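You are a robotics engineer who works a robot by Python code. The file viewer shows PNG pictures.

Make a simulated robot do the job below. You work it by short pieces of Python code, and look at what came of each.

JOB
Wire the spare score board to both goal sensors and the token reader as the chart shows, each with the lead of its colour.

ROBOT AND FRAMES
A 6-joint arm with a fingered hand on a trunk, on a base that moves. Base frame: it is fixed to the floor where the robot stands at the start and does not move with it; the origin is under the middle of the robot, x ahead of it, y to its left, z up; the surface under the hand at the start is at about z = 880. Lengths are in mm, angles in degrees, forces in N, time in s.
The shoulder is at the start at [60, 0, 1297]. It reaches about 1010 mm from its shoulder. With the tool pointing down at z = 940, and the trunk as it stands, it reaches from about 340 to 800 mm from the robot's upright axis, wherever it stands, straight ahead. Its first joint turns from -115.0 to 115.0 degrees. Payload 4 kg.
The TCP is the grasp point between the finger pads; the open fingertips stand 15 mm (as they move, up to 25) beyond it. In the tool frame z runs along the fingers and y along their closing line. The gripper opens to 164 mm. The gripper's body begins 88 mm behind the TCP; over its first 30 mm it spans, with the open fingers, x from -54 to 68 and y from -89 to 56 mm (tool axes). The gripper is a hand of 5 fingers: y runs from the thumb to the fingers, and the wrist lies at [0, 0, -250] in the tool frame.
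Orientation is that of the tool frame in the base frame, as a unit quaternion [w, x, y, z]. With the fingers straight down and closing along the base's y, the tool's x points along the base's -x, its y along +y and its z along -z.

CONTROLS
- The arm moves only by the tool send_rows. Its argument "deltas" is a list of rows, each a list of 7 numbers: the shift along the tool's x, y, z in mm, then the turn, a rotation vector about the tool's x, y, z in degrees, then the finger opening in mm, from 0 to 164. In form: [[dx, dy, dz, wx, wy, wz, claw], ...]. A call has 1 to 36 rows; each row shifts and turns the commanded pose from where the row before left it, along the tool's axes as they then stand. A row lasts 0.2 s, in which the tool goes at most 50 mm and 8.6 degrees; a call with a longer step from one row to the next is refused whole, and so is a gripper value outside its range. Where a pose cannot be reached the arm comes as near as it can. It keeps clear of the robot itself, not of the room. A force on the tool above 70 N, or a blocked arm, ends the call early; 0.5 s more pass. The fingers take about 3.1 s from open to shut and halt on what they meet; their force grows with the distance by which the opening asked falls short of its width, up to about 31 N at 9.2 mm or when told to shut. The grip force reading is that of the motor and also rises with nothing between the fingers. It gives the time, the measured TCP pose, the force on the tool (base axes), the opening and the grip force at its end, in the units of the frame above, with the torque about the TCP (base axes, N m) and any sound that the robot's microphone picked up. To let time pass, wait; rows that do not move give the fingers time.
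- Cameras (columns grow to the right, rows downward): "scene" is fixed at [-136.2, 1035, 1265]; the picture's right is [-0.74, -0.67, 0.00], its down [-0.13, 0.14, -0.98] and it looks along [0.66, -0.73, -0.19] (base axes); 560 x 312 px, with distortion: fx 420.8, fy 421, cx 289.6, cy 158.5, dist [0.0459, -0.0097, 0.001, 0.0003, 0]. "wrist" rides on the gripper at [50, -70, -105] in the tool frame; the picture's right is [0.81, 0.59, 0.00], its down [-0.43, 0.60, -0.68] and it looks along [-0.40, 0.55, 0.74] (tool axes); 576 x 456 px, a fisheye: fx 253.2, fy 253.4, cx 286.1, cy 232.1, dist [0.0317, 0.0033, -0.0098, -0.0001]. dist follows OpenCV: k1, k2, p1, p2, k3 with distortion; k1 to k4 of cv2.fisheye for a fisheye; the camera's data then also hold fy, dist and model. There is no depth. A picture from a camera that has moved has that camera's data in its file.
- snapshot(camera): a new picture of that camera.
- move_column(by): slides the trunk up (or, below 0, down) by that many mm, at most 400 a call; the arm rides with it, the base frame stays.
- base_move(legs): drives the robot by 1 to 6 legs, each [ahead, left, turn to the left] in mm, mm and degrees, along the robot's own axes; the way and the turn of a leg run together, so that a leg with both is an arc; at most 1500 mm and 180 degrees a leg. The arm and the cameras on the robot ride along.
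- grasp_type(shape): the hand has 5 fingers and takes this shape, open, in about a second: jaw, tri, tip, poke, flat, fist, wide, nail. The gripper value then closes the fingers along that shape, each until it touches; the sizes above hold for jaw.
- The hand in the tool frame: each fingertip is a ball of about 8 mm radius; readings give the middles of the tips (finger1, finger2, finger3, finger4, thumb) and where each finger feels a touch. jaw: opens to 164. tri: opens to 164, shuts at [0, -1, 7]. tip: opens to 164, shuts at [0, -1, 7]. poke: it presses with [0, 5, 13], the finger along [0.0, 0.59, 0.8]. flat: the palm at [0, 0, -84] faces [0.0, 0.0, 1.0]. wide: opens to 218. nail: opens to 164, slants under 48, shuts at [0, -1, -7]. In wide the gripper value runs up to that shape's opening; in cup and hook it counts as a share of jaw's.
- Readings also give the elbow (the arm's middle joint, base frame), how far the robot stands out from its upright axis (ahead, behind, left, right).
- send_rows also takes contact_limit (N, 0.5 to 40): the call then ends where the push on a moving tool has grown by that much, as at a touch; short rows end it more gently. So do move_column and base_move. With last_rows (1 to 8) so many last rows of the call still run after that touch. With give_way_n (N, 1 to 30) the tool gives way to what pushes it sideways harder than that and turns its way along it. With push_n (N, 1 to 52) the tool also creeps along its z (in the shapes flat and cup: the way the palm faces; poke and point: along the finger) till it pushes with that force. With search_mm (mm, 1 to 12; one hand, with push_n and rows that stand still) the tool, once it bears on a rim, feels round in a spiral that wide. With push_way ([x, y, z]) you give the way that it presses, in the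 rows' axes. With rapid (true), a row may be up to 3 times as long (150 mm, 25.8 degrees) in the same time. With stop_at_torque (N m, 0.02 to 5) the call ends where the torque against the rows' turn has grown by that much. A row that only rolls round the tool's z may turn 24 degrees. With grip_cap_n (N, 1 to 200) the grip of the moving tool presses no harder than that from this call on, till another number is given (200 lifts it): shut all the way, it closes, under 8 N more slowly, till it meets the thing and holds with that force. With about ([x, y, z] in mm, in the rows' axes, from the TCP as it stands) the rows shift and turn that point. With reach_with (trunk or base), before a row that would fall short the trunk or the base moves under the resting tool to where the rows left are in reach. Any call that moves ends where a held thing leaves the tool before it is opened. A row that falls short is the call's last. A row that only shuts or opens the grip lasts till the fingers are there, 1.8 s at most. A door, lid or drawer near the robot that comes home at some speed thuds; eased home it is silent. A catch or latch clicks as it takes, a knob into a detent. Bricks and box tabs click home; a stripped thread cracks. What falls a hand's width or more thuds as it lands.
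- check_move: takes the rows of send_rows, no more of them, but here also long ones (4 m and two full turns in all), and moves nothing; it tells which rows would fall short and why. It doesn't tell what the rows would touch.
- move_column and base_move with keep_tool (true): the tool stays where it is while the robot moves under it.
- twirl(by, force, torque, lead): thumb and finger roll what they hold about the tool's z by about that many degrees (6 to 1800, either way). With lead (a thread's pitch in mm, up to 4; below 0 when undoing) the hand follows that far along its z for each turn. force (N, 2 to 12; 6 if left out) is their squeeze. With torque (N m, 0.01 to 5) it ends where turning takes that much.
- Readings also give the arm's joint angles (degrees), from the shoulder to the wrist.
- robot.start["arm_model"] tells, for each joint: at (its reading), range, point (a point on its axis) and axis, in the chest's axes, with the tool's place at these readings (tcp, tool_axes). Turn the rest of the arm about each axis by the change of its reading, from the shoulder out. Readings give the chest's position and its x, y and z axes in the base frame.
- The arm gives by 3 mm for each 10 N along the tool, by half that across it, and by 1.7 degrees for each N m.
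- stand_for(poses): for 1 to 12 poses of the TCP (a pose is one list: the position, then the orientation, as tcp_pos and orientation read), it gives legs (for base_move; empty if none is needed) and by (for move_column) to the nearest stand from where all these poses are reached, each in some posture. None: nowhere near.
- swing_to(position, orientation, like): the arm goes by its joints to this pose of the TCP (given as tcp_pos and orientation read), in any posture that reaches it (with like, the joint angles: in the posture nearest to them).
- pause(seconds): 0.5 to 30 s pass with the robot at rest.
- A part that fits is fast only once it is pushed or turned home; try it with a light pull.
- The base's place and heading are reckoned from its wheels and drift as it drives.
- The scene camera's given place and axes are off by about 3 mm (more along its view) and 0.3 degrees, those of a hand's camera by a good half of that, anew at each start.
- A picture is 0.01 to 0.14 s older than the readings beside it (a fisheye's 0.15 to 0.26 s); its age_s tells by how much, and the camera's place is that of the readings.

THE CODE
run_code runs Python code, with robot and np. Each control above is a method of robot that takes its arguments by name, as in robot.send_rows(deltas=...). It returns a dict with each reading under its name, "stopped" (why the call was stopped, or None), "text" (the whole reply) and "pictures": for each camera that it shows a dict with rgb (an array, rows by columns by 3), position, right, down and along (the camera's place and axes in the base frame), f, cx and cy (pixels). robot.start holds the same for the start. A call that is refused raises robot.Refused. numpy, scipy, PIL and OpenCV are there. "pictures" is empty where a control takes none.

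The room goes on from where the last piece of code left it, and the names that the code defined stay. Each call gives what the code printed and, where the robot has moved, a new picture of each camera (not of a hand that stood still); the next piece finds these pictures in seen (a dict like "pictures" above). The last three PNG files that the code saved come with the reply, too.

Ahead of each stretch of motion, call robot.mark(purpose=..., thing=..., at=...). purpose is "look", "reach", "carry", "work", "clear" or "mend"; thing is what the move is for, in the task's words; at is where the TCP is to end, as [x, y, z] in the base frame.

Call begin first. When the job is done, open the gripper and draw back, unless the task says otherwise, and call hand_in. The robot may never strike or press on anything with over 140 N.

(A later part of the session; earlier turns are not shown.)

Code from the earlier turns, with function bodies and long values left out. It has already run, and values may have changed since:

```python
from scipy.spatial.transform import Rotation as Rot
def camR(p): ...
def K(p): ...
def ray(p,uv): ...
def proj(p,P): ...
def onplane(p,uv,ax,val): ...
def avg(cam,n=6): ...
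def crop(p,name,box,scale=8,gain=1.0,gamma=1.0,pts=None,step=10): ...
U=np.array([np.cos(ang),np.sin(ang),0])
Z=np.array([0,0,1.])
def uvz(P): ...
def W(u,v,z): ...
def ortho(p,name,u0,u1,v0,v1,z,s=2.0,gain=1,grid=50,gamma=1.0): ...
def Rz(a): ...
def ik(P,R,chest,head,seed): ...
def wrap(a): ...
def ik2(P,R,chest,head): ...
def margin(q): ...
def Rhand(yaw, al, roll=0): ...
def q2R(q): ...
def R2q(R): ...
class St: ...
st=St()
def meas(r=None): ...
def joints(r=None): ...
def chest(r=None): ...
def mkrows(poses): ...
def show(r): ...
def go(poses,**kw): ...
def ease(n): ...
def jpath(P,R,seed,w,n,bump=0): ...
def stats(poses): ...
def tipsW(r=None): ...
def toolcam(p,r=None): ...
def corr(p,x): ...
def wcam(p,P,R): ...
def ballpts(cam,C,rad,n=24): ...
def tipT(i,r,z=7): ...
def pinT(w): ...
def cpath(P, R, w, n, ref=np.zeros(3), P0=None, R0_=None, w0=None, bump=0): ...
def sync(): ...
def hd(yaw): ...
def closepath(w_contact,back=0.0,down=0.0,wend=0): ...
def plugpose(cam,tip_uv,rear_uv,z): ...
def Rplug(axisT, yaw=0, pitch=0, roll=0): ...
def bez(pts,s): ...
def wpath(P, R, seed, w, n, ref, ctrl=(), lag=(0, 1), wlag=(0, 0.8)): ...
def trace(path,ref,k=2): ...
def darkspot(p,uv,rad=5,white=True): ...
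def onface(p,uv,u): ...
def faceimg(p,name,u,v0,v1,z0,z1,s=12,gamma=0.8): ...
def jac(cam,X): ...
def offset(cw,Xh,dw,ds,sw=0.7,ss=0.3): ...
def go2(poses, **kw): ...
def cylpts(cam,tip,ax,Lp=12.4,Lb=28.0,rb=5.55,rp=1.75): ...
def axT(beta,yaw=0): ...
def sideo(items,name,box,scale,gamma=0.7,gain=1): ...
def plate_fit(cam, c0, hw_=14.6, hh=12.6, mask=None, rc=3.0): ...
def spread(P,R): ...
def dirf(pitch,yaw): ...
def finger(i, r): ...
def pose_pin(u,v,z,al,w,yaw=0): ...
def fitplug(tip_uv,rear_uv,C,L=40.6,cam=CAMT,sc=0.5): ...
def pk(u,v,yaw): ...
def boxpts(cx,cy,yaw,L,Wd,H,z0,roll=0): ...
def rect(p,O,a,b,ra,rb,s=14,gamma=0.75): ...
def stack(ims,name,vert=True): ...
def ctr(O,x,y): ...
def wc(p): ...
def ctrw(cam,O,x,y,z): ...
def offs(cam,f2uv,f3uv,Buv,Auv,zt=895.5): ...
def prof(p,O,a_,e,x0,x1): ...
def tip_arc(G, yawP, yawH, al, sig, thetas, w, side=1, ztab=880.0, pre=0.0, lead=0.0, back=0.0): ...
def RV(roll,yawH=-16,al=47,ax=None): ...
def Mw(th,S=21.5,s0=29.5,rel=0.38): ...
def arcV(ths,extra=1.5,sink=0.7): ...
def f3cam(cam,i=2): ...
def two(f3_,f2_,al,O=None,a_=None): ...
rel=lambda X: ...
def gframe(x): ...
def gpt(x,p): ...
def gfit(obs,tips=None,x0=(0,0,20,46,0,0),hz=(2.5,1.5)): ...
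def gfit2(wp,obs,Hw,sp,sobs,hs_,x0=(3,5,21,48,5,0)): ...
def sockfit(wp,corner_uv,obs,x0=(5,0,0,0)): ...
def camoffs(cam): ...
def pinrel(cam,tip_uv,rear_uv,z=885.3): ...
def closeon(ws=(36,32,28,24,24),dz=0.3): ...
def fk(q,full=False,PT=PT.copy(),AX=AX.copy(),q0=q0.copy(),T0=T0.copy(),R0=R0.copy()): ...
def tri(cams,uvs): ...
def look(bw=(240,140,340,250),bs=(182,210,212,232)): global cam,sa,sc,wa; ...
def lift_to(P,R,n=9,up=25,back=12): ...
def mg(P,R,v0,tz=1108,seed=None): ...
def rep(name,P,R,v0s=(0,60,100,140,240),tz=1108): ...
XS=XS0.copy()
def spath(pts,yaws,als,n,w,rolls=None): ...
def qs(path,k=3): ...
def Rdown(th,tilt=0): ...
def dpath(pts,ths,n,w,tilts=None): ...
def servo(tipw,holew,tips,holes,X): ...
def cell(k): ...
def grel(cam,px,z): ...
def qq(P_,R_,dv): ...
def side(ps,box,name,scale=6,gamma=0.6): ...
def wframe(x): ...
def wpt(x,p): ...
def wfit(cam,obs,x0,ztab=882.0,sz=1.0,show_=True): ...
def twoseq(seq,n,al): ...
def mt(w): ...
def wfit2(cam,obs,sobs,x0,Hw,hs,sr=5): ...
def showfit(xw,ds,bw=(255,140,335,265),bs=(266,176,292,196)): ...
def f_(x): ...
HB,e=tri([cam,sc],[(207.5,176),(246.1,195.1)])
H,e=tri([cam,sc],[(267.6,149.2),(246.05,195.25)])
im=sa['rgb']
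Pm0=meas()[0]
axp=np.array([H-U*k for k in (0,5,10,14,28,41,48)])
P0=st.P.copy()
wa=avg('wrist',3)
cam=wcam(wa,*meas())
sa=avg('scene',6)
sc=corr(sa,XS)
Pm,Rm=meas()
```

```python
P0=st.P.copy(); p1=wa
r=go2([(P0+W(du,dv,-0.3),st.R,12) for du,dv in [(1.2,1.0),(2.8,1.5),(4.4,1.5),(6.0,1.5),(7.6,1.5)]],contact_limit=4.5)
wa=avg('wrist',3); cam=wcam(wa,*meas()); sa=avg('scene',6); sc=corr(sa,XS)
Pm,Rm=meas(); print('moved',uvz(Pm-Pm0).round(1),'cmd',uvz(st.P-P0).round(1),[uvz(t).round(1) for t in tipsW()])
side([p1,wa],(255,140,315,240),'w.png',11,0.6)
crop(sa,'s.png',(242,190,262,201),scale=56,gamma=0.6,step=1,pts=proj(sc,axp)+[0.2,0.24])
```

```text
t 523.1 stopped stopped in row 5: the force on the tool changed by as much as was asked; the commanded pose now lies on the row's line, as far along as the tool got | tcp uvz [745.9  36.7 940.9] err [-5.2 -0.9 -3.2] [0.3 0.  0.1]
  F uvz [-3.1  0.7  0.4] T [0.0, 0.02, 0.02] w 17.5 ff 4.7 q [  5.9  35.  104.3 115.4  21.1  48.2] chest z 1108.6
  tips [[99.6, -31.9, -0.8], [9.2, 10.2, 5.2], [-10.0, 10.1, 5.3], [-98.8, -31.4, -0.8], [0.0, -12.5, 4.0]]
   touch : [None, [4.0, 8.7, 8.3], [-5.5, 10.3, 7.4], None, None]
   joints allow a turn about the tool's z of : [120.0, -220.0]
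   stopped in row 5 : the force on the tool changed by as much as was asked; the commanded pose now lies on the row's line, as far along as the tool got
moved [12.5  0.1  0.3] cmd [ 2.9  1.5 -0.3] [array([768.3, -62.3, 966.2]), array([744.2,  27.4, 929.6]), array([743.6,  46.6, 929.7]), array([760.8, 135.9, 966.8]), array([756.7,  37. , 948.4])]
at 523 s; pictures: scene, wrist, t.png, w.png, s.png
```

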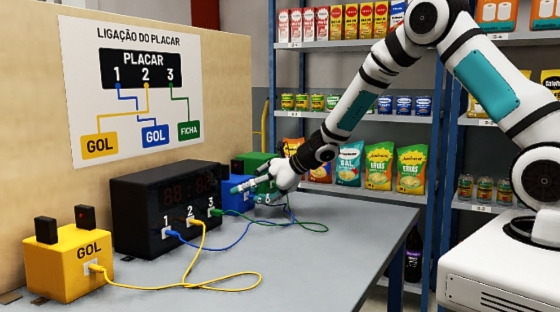

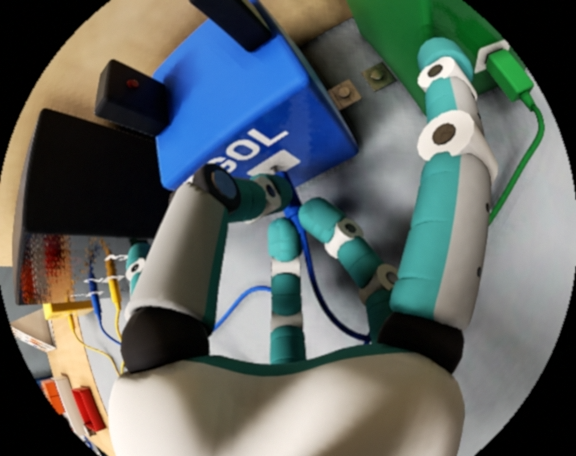

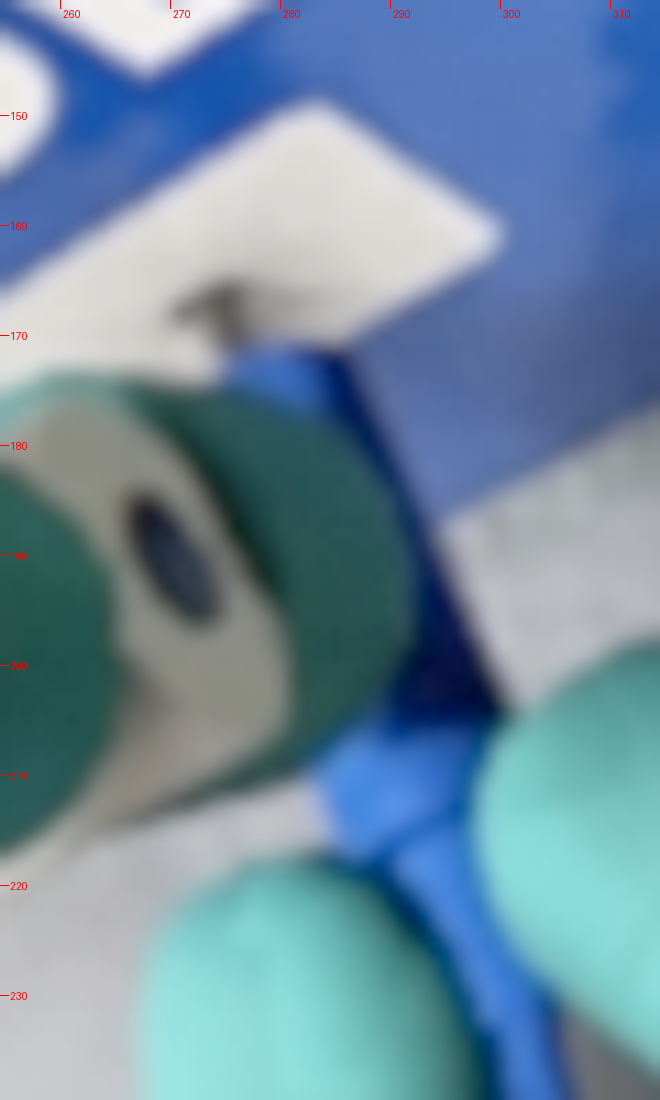

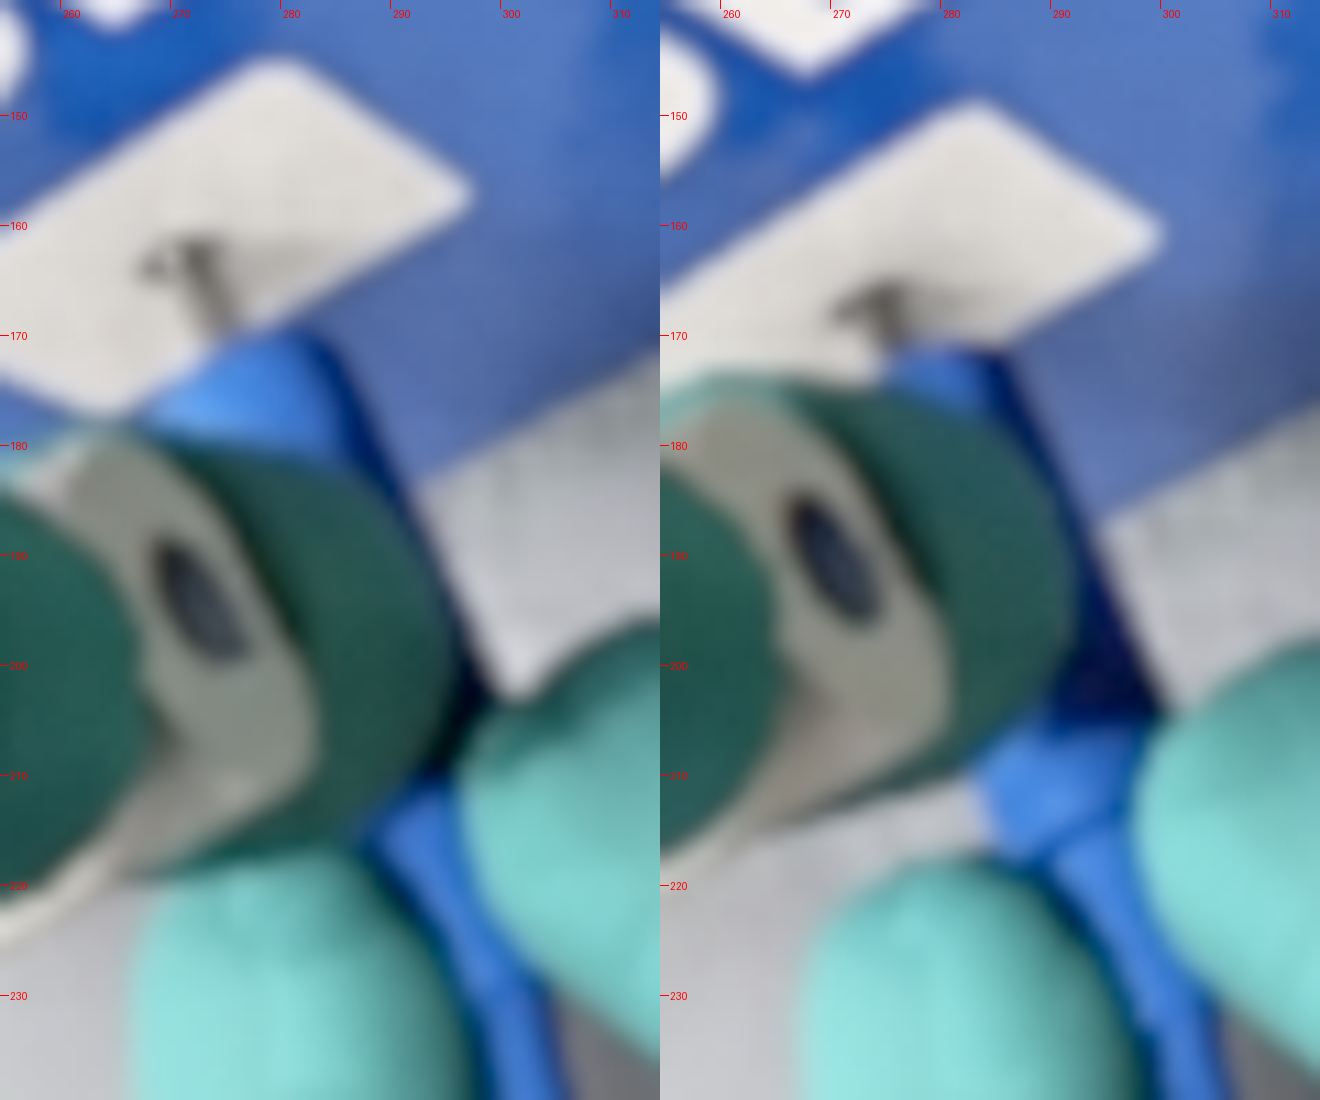

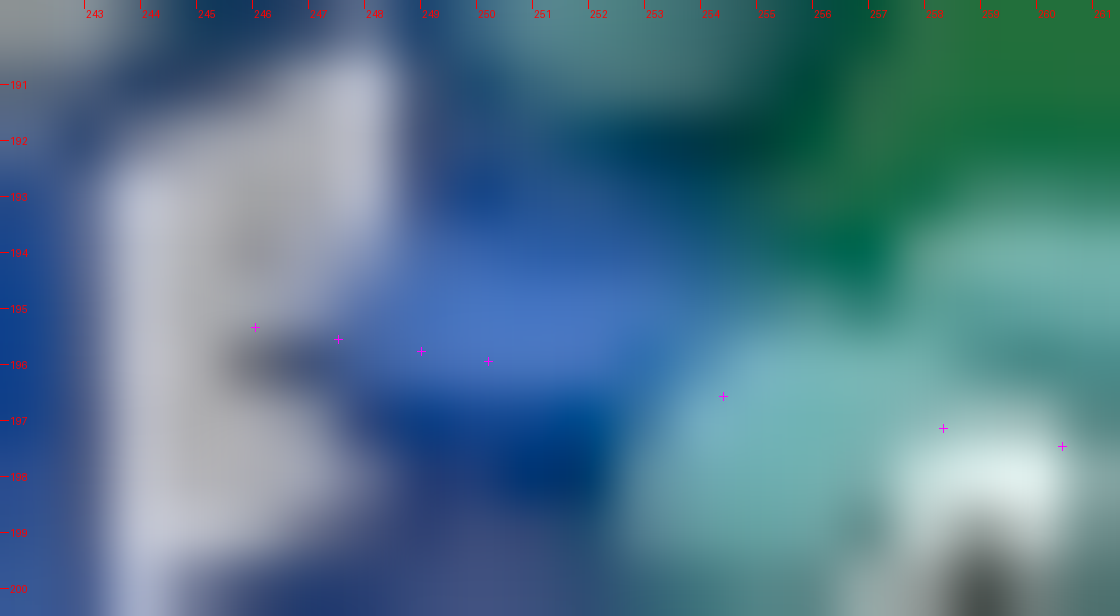

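```python
MT=np.array([0,10.1,5.2]); M0=st.P+st.R@MT; R0_=st.R.copy(); R1=Rhand(1,24); rv=Rot.from_matrix(R1@R0_.T).as_rotvec(); path=[]; p1=wa
for s_,k in [(0.2,0.5),(0.5,0.9),(0.8,1),(1,1)]:
    R_=Rot.from_rotvec(rv*s_).as_matrix()@R0_; path.append((M0+U*0.8*s_-Z*2.2*k-R_@MT,R_,12))
qs(path,2)
r=go(path,grip_cap_n=12)
wa=avg('wrist',3); cam=wcam(wa,*meas()); sa=avg('scene',6); sc=corr(sa,XS)
print([uvz(t).round(1) for t in tipsW()])
side([p1,wa],(255,145,325,250),'w.png',10,0.6)
crop(sa,'s.png',(242,190,262,201),scale=56,gamma=0.6,step=1,pts=proj(sc,axp)+[0.2,0.24])
```

```text
[  6.  36. 108. 134.  28.  30.] 30 0.0
[  7.  38. 110. 143.  38.  21.] 21 0.0
least 21
t 524.3 stopped None | tcp uvz [744.2  35.9 939.5] err [-0.4 -1.5 -2.6] [ 0.4 -0.   0.1]
  F uvz [-5.9  0.8  0. ] T [-0.02, 0.09, -0.01] w 17.5 ff 5.2 q [  7.   38.1 109.7 142.6  38.3  21.2] chest z 1108.6
  tips [[102.4, -32.9, -1.8], [9.3, 9.1, 4.6], [-10.0, 10.1, 5.3], [-102.0, -33.1, -3.4], [0.0, -12.5, 4.0]]
   touch : [None, [3.8, 7.3, 8.2], [-5.0, 9.5, 6.7], None, None]
   joints allow a turn about the tool's z of : [150.0, -190.0]
[array([757.7, -66.5, 969.6]), array([744.9,  26.7, 929.3]), array([744.7,  46. , 928.2]), array([752.5, 137.9, 971.8]), array([752.9,  36. , 949.3])]
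at 524 s; pictures: scene, wrist, t.png, w.png, s.png
```

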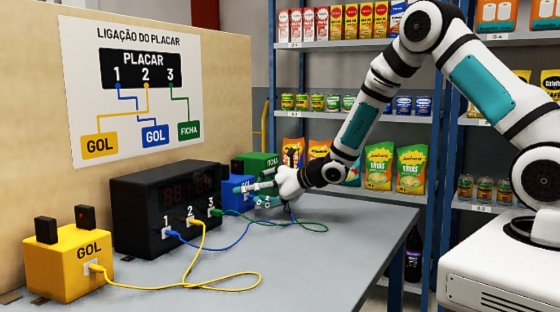

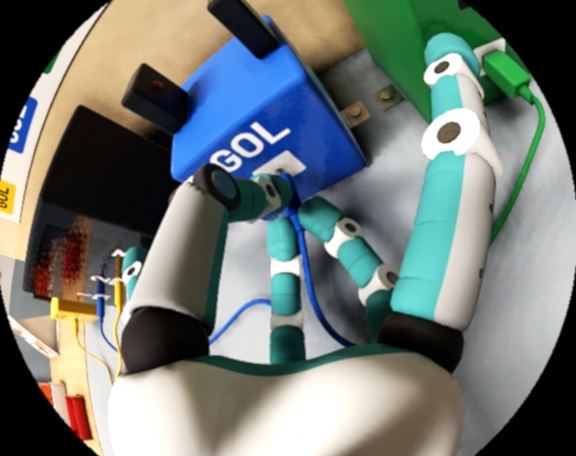

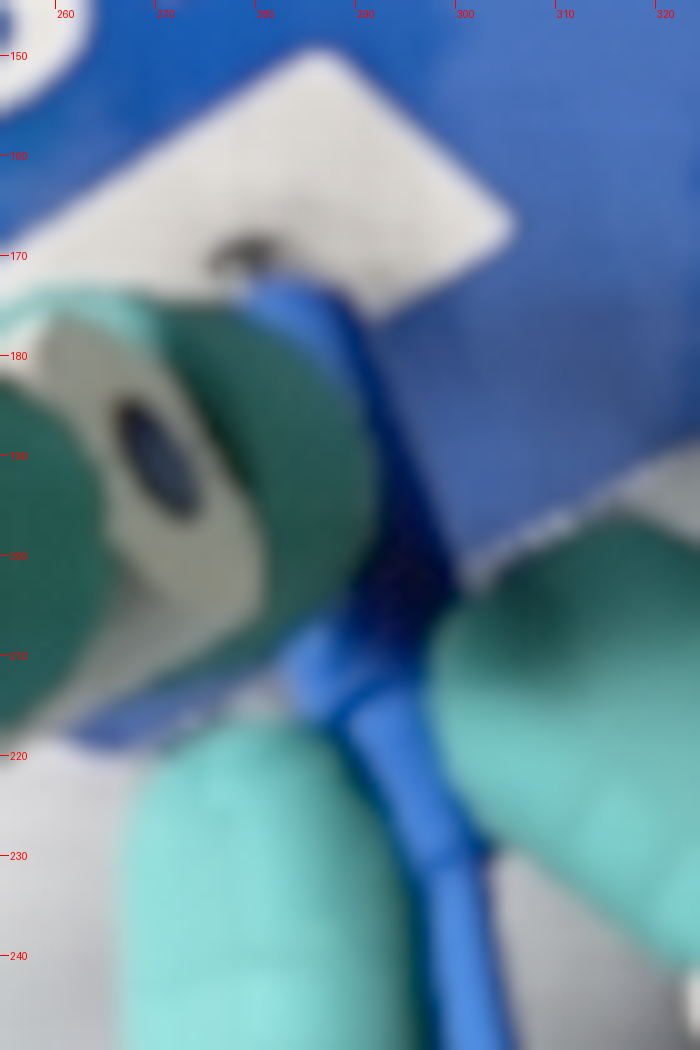

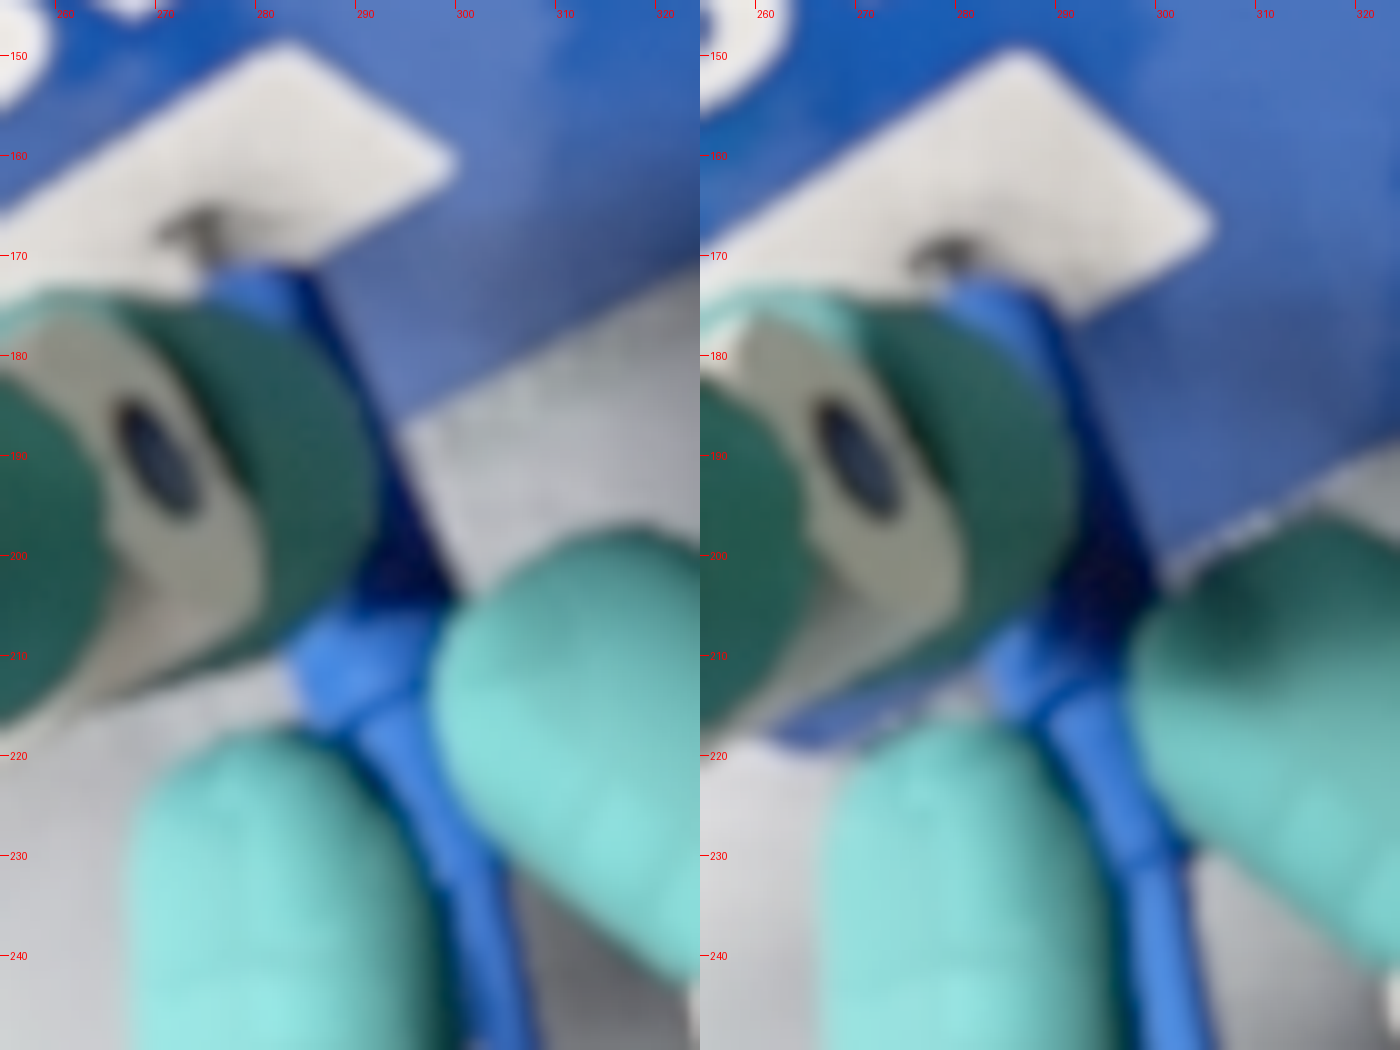

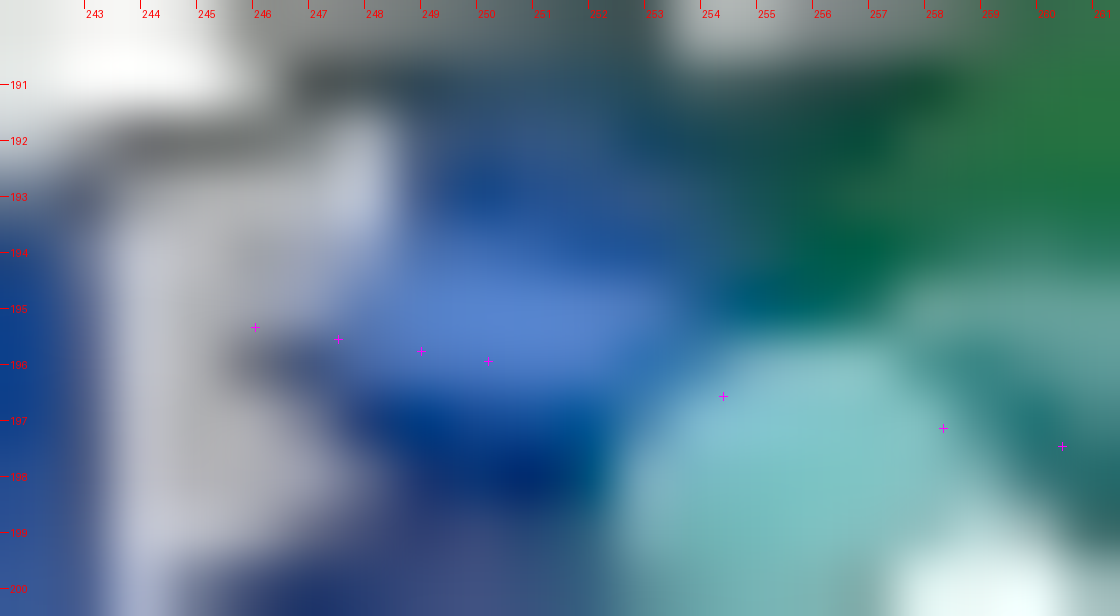

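```python
H2=onface(cam,[(279.2,170.3)],785.5)[0]; print(uvz(H2).round(1))
axp2=np.array([H2-U*k for k in (0,6,20,34,45)]); print(proj(cam,axp2).round(1))
for nm,uv in (('rear',(291.7,213.5)),('relief end',(299.5,230))):
    for dz in (-3,-1.5,0): print(nm,dz,uvz(onplane(cam,[uv],2,H2[2]+dz)[0]-H2).round(1))
crop(wa,'w.png',(262,160,318,240),scale=14,gamma=0.6,step=5,pts=proj(cam,axp2))
```

```text
[785.5  37.6 930.1]
[[279.2 170.3]
 [281.1 177.2]
 [286.  194.5]
 [291.3 213.6]
 [295.8 229.9]]
rear -3 [-32.2   1.1  -3. ]
rear -1.5 [-33.1   0.4  -1.5]
rear 0 [-34.1  -0.3   0. ]
relief end -3 [-44.5  -0.8  -3. ]
relief end -1.5 [-45.3  -1.5  -1.5]
relief end 0 [-46.1  -2.2   0. ]
at 524 s; pictures: w.png
```

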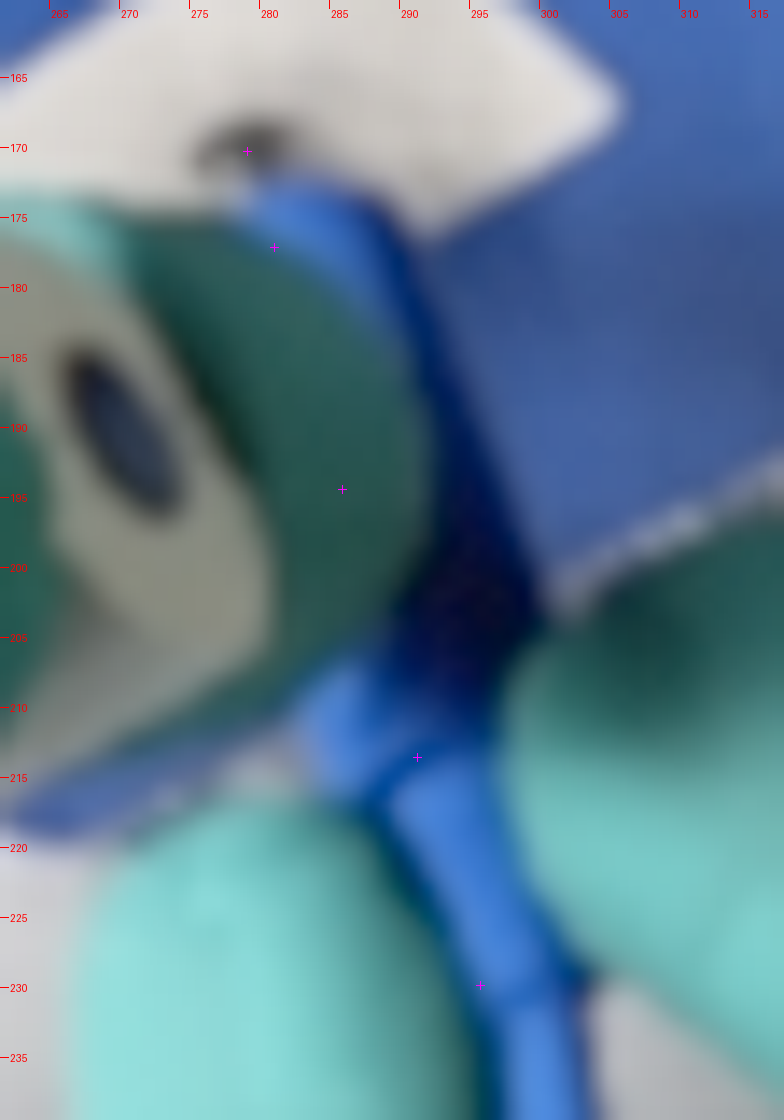

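```python
P0=st.P.copy(); p1=wa
robot.mark(purpose='work',thing='blue lead plug into the blue goal sensor, press home',at=list(map(float,meas()[0]+U*7)))
r=go2([(P0+W(du,1.4*min(du/2.5,1),0.8*min(du/2.5,1)),st.R,9) for du in (0.5,1.5,3,4.5,6,7.5,9,10.5,12,13.5)],contact_limit=14,grip_cap_n=14)
wa=avg('wrist',3); cam=wcam(wa,*meas()); sa=avg('scene',6); sc=corr(sa,XS)
print('cmd',uvz(st.P-P0).round(1),[uvz(t).round(1) for t in tipsW()])
side([p1,wa],(255,145,325,250),'w.png',10,0.6)
crop(sa,'s.png',(242,190,262,201),scale=56,gamma=0.6,step=1,pts=proj(sc,axp)+[0.2,0.24])
```

```text
t 531.3 stopped None | tcp uvz [750.8  38.6 939.9] err [-7.3 -0.2 -3. ] [0.4 0.3 0.1]
  F uvz [-13.9  -0.3   1. ] T [-0.04, 0.15, 0.0] w 18.2 ff 5.1 q [  6.4  38.8 108.1 142.5  37.   21.9] chest z 1108.6
  tips [[103.4, -33.3, -2.2], [9.1, 9.5, 4.2], [-9.8, 10.0, 3.0], [-102.8, -33.4, -3.7], [0.0, -12.5, 4.0]]
   touch : [None, [5.3, 8.3, 6.6], [-6.4, 7.2, 7.1], None, None]
   joints allow a turn about the tool's z of : [150.0, -190.0]
   heard : snap
cmd [13.5  1.4  0.8] [array([764.3, -64.8, 970.4]), array([750.9,  29.6, 929.4]), array([749.2,  48.5, 929.6]), array([759.2, 141.3, 972.7]), array([759.5,  38.7, 949.7])]
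at 536 s; pictures: scene, wrist, t.png, w.png, s.png
```

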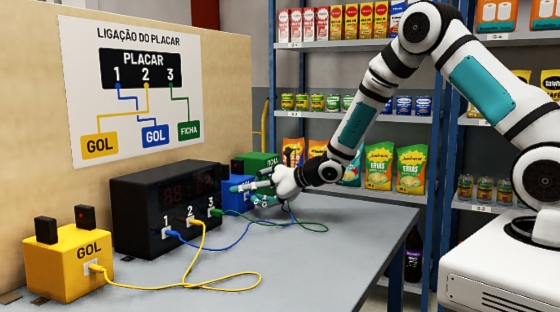

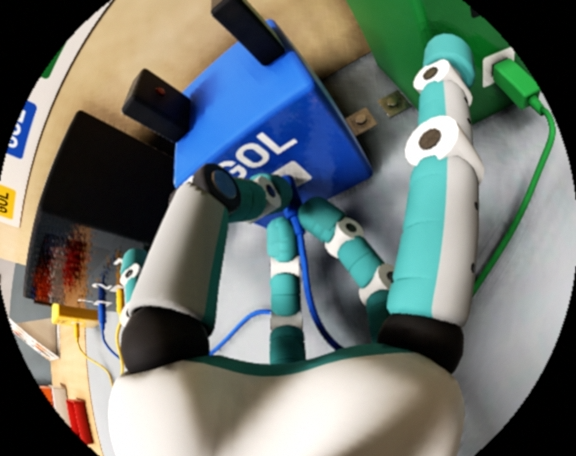

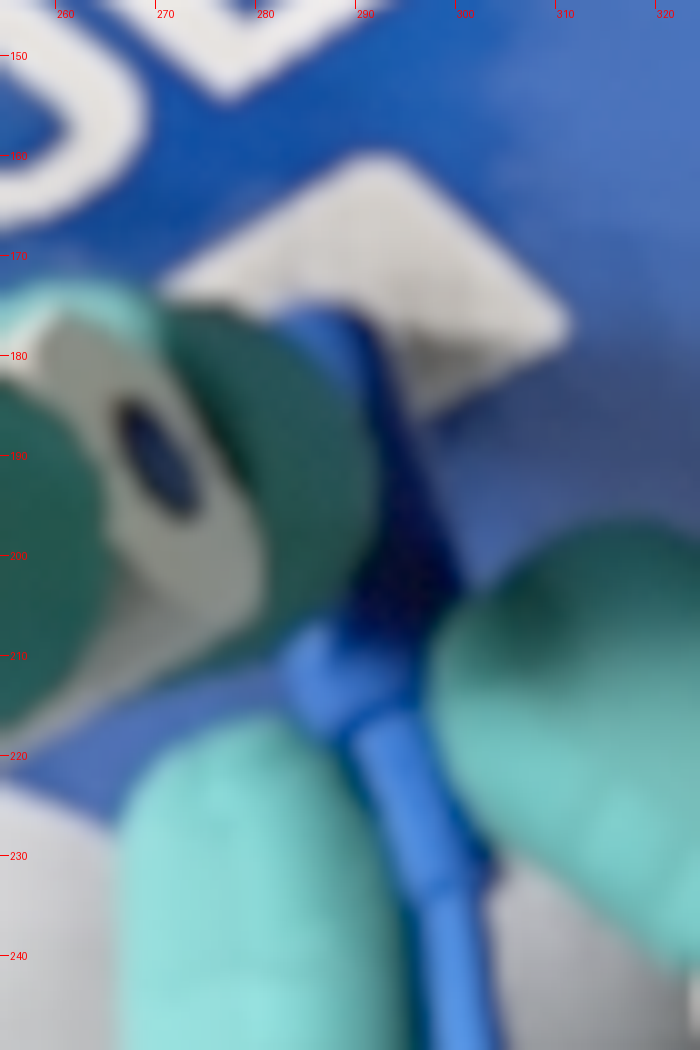

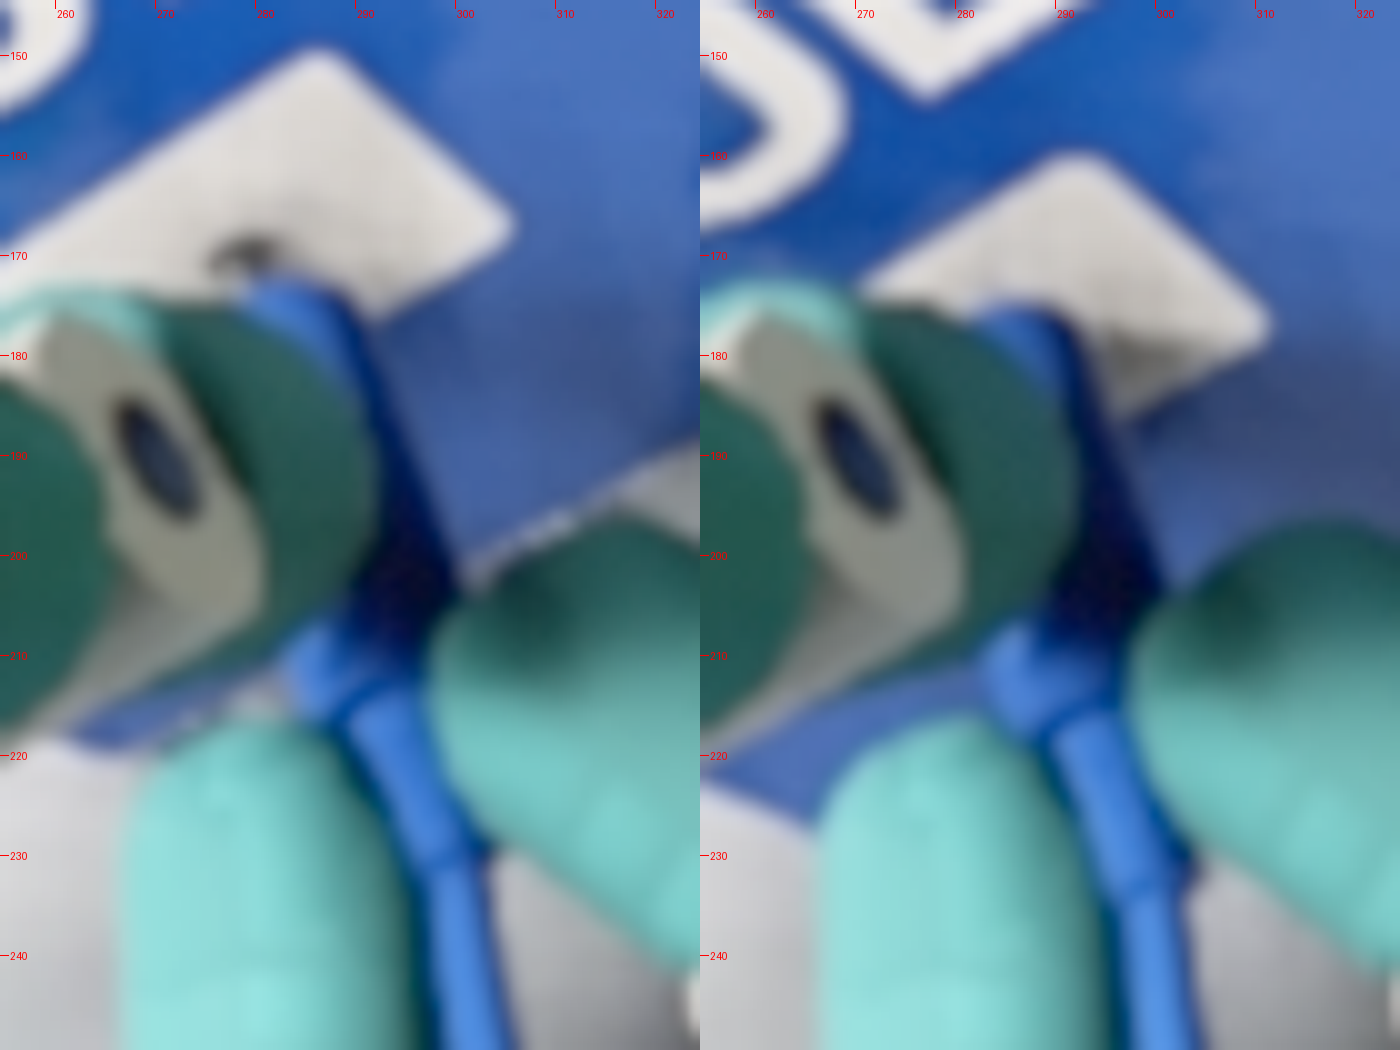

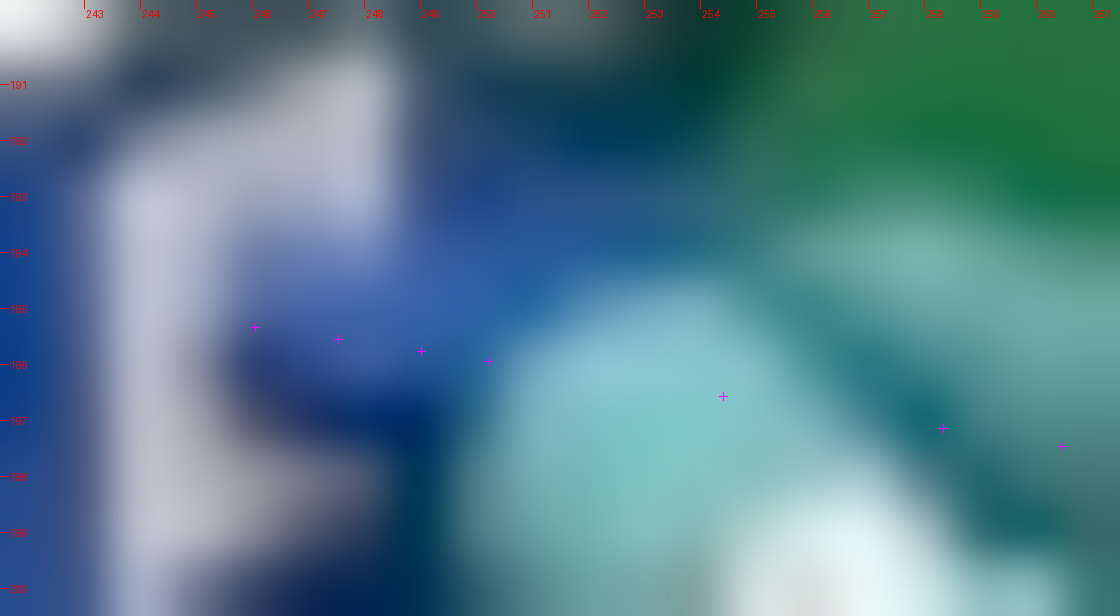

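```python
P0=st.P.copy(); Pm0=meas()[0]; p1=wa
robot.mark(purpose='work',thing='blue lead plug in the blue goal sensor, light pull',at=[float(x) for x in Pm0-U*3])
r=go([(P0-U*d,st.R,9) for d in (3.5,7,9.5,11.5,11.5,11.5)])
print('moved',uvz(meas()[0]-Pm0).round(1))
wa=avg('wrist',3); cam=wcam(wa,*meas()); sa=avg('scene',6); sc=corr(sa,XS)
side([p1,wa],(255,145,325,250),'w.png',10,0.6)
crop(sa,'s.png',(242,190,262,201),scale=56,gamma=0.6,step=1,pts=proj(sc,axp)+[0.2,0.24])
```

```text
t 538.6 stopped None | tcp uvz [748.1  37.4 939.6] err [ 1.6 -1.4 -3.3] [ 0.5 -0.2  0.1]
  F uvz [ 1.   1.  -0.9] T [0.01, -0.03, 0.01] w 14.1 ff 12.5 q [  6.7  38.2 109.4 142.9  38.2  21.2] chest z 1108.4
  tips [[103.8, -34.7, -3.4], [9.2, 7.6, 5.0], [-10.7, 6.3, 5.2], [-97.9, -31.9, 1.5], [0.4, -5.5, 0.7]]
   mean force : [1.87, 0.68, -0.46]
   touch : [None, [4.0, 7.6, 9.2], [-3.8, 6.7, 7.0], None, None]
   joints allow a turn about the tool's z of : [150.0, -190.0]
moved [-2.6 -1.2 -0.3]
at 539 s; pictures: scene, wrist, t.png, w.png, s.png
```

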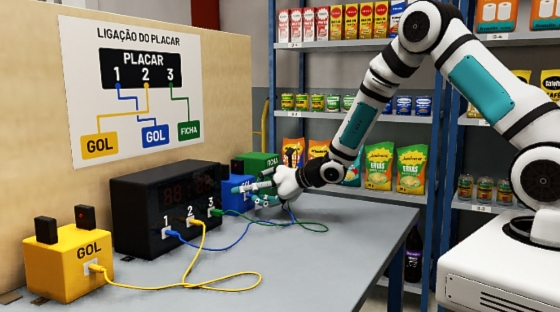

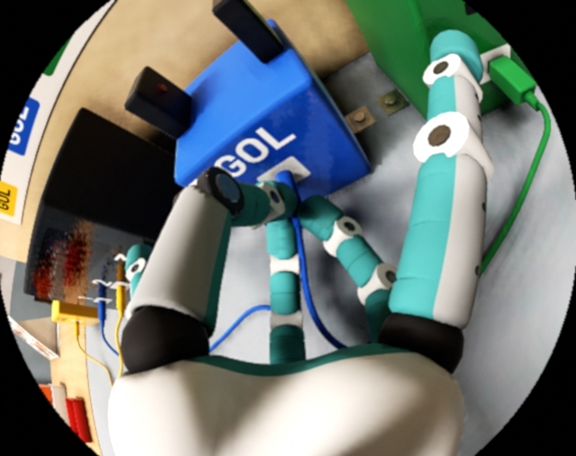

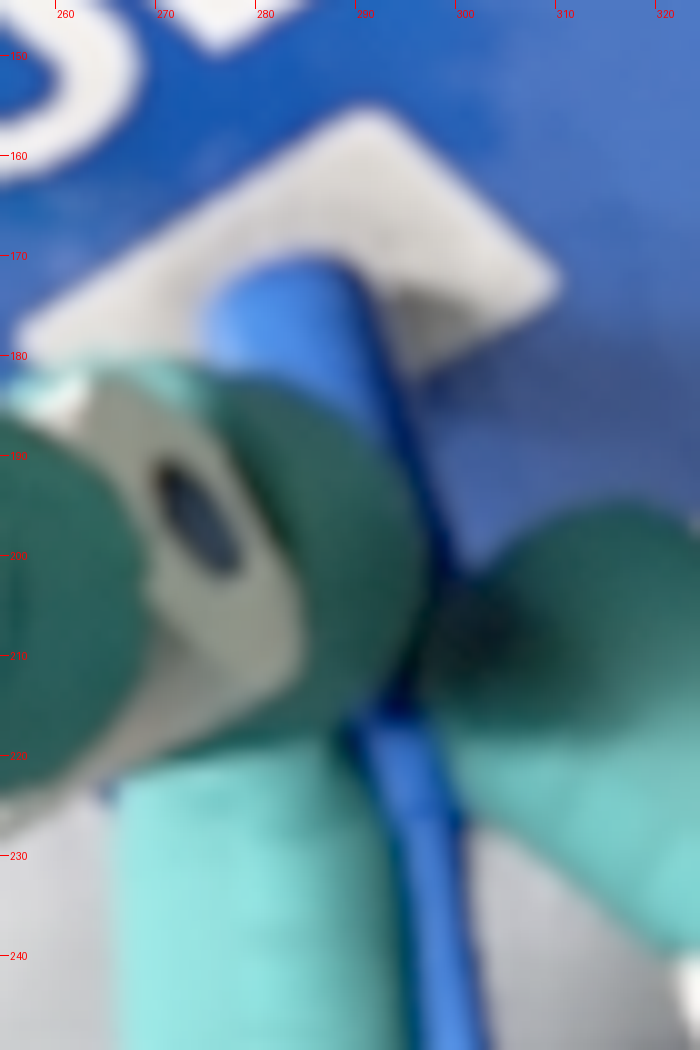

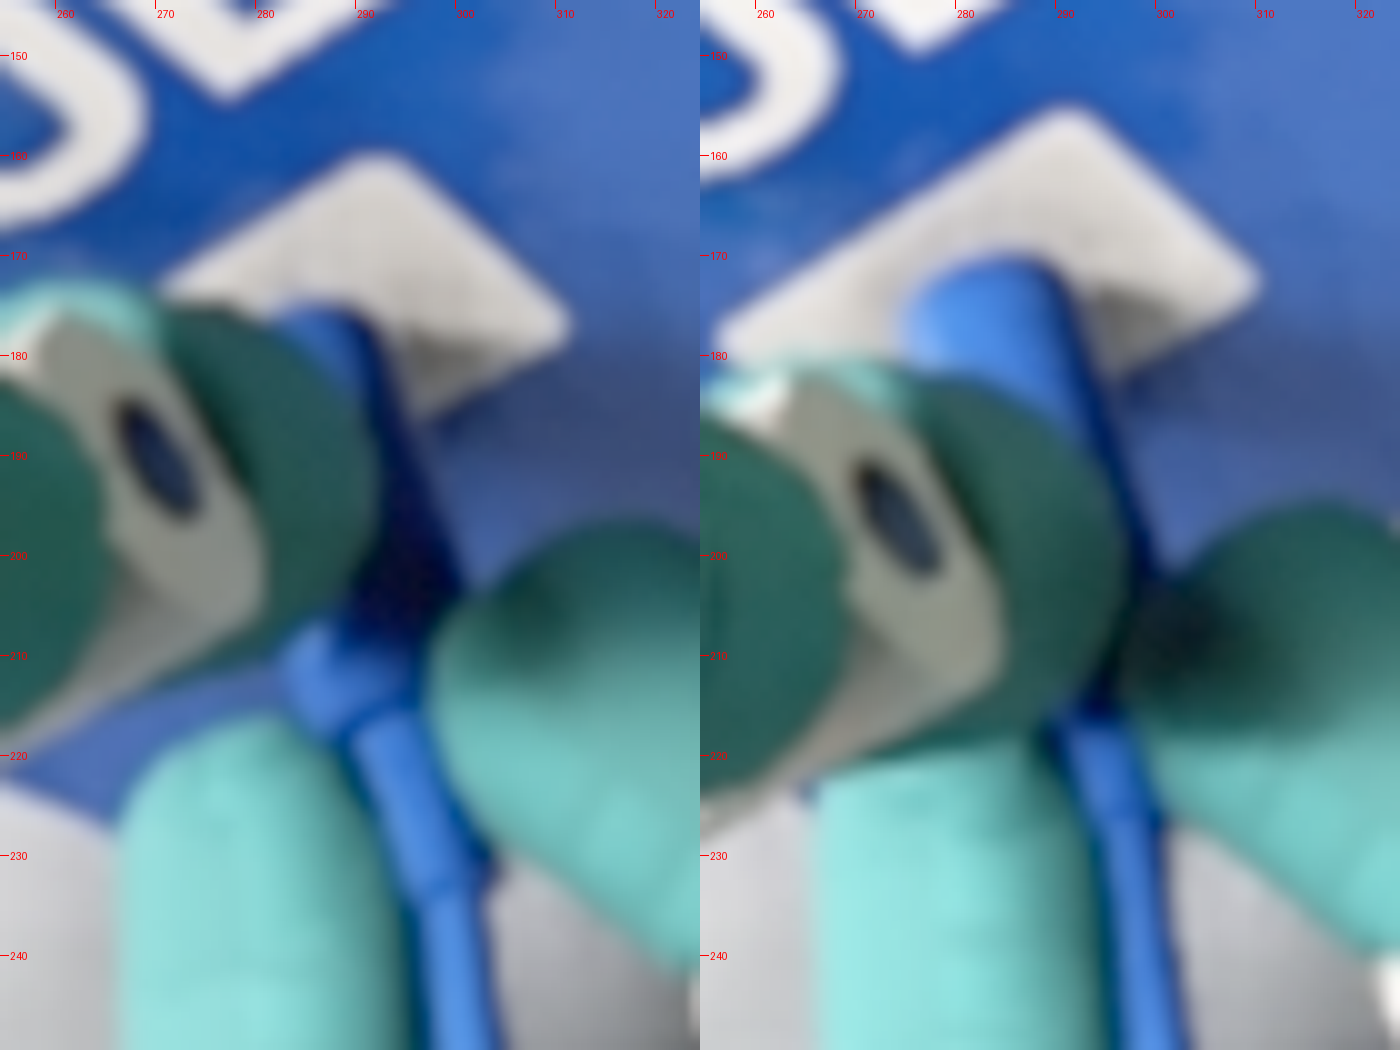

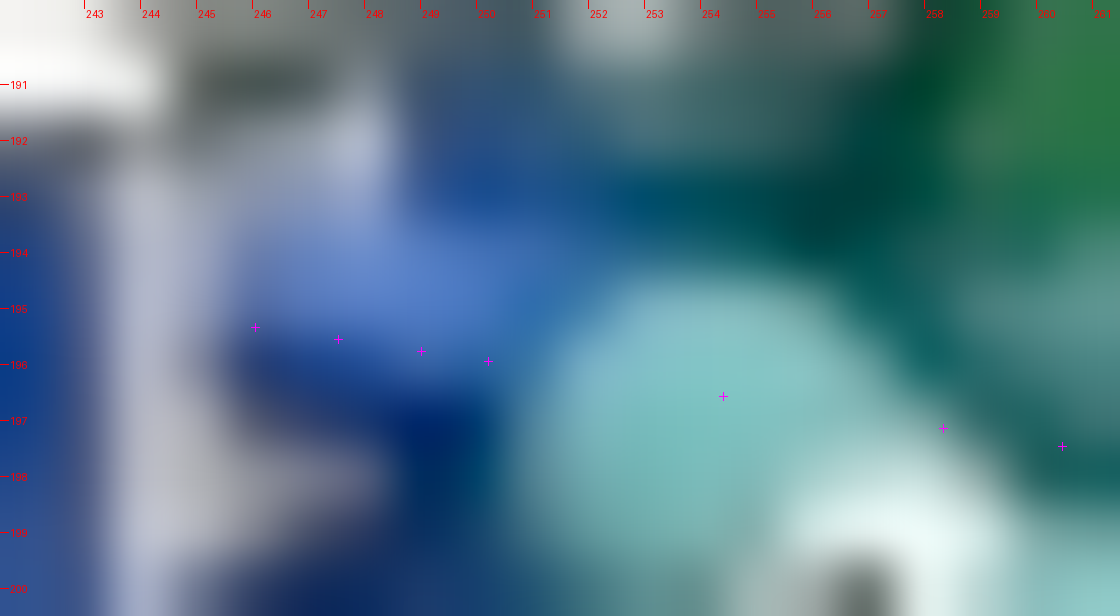

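```python
P1=st.P.copy(); p1=wa
r=go([(P1-U*d,st.R,9) for d in (1.3,2.3,2.3,2.3)])
wa=avg('wrist',3); cam=wcam(wa,*meas())
side([p1,wa],(255,145,325,250),'w.png',10,0.6)
```

```text
t 539.9 stopped None | tcp uvz [747.9  37.9 939.7] err [ 3.7 -1.  -3.2] [ 0.5 -0.2  0.1]
  F uvz [ 2.6 -0.  -2. ] T [0.0, -0.05, 0.0] w 10.9 ff 0.1 q [  6.8  38.1 109.7 143.   38.4  21. ] chest z 1108.4
  tips [[88.9, -28.2, 5.5], [8.8, 6.1, 5.2], [-10.8, 6.4, 5.0], [-90.0, -29.6, 5.1], [0.1, -3.7, 0.7]]
   mean force : [3.0, 1.18, 0.01]
   touch : [None, [2.9, 6.6, 8.8], [-4.0, 6.6, 6.7], None, None]
   joints allow a turn about the tool's z of : [150.0, -190.0]
at 540 s; pictures: scene, wrist, t.png, w.png
```

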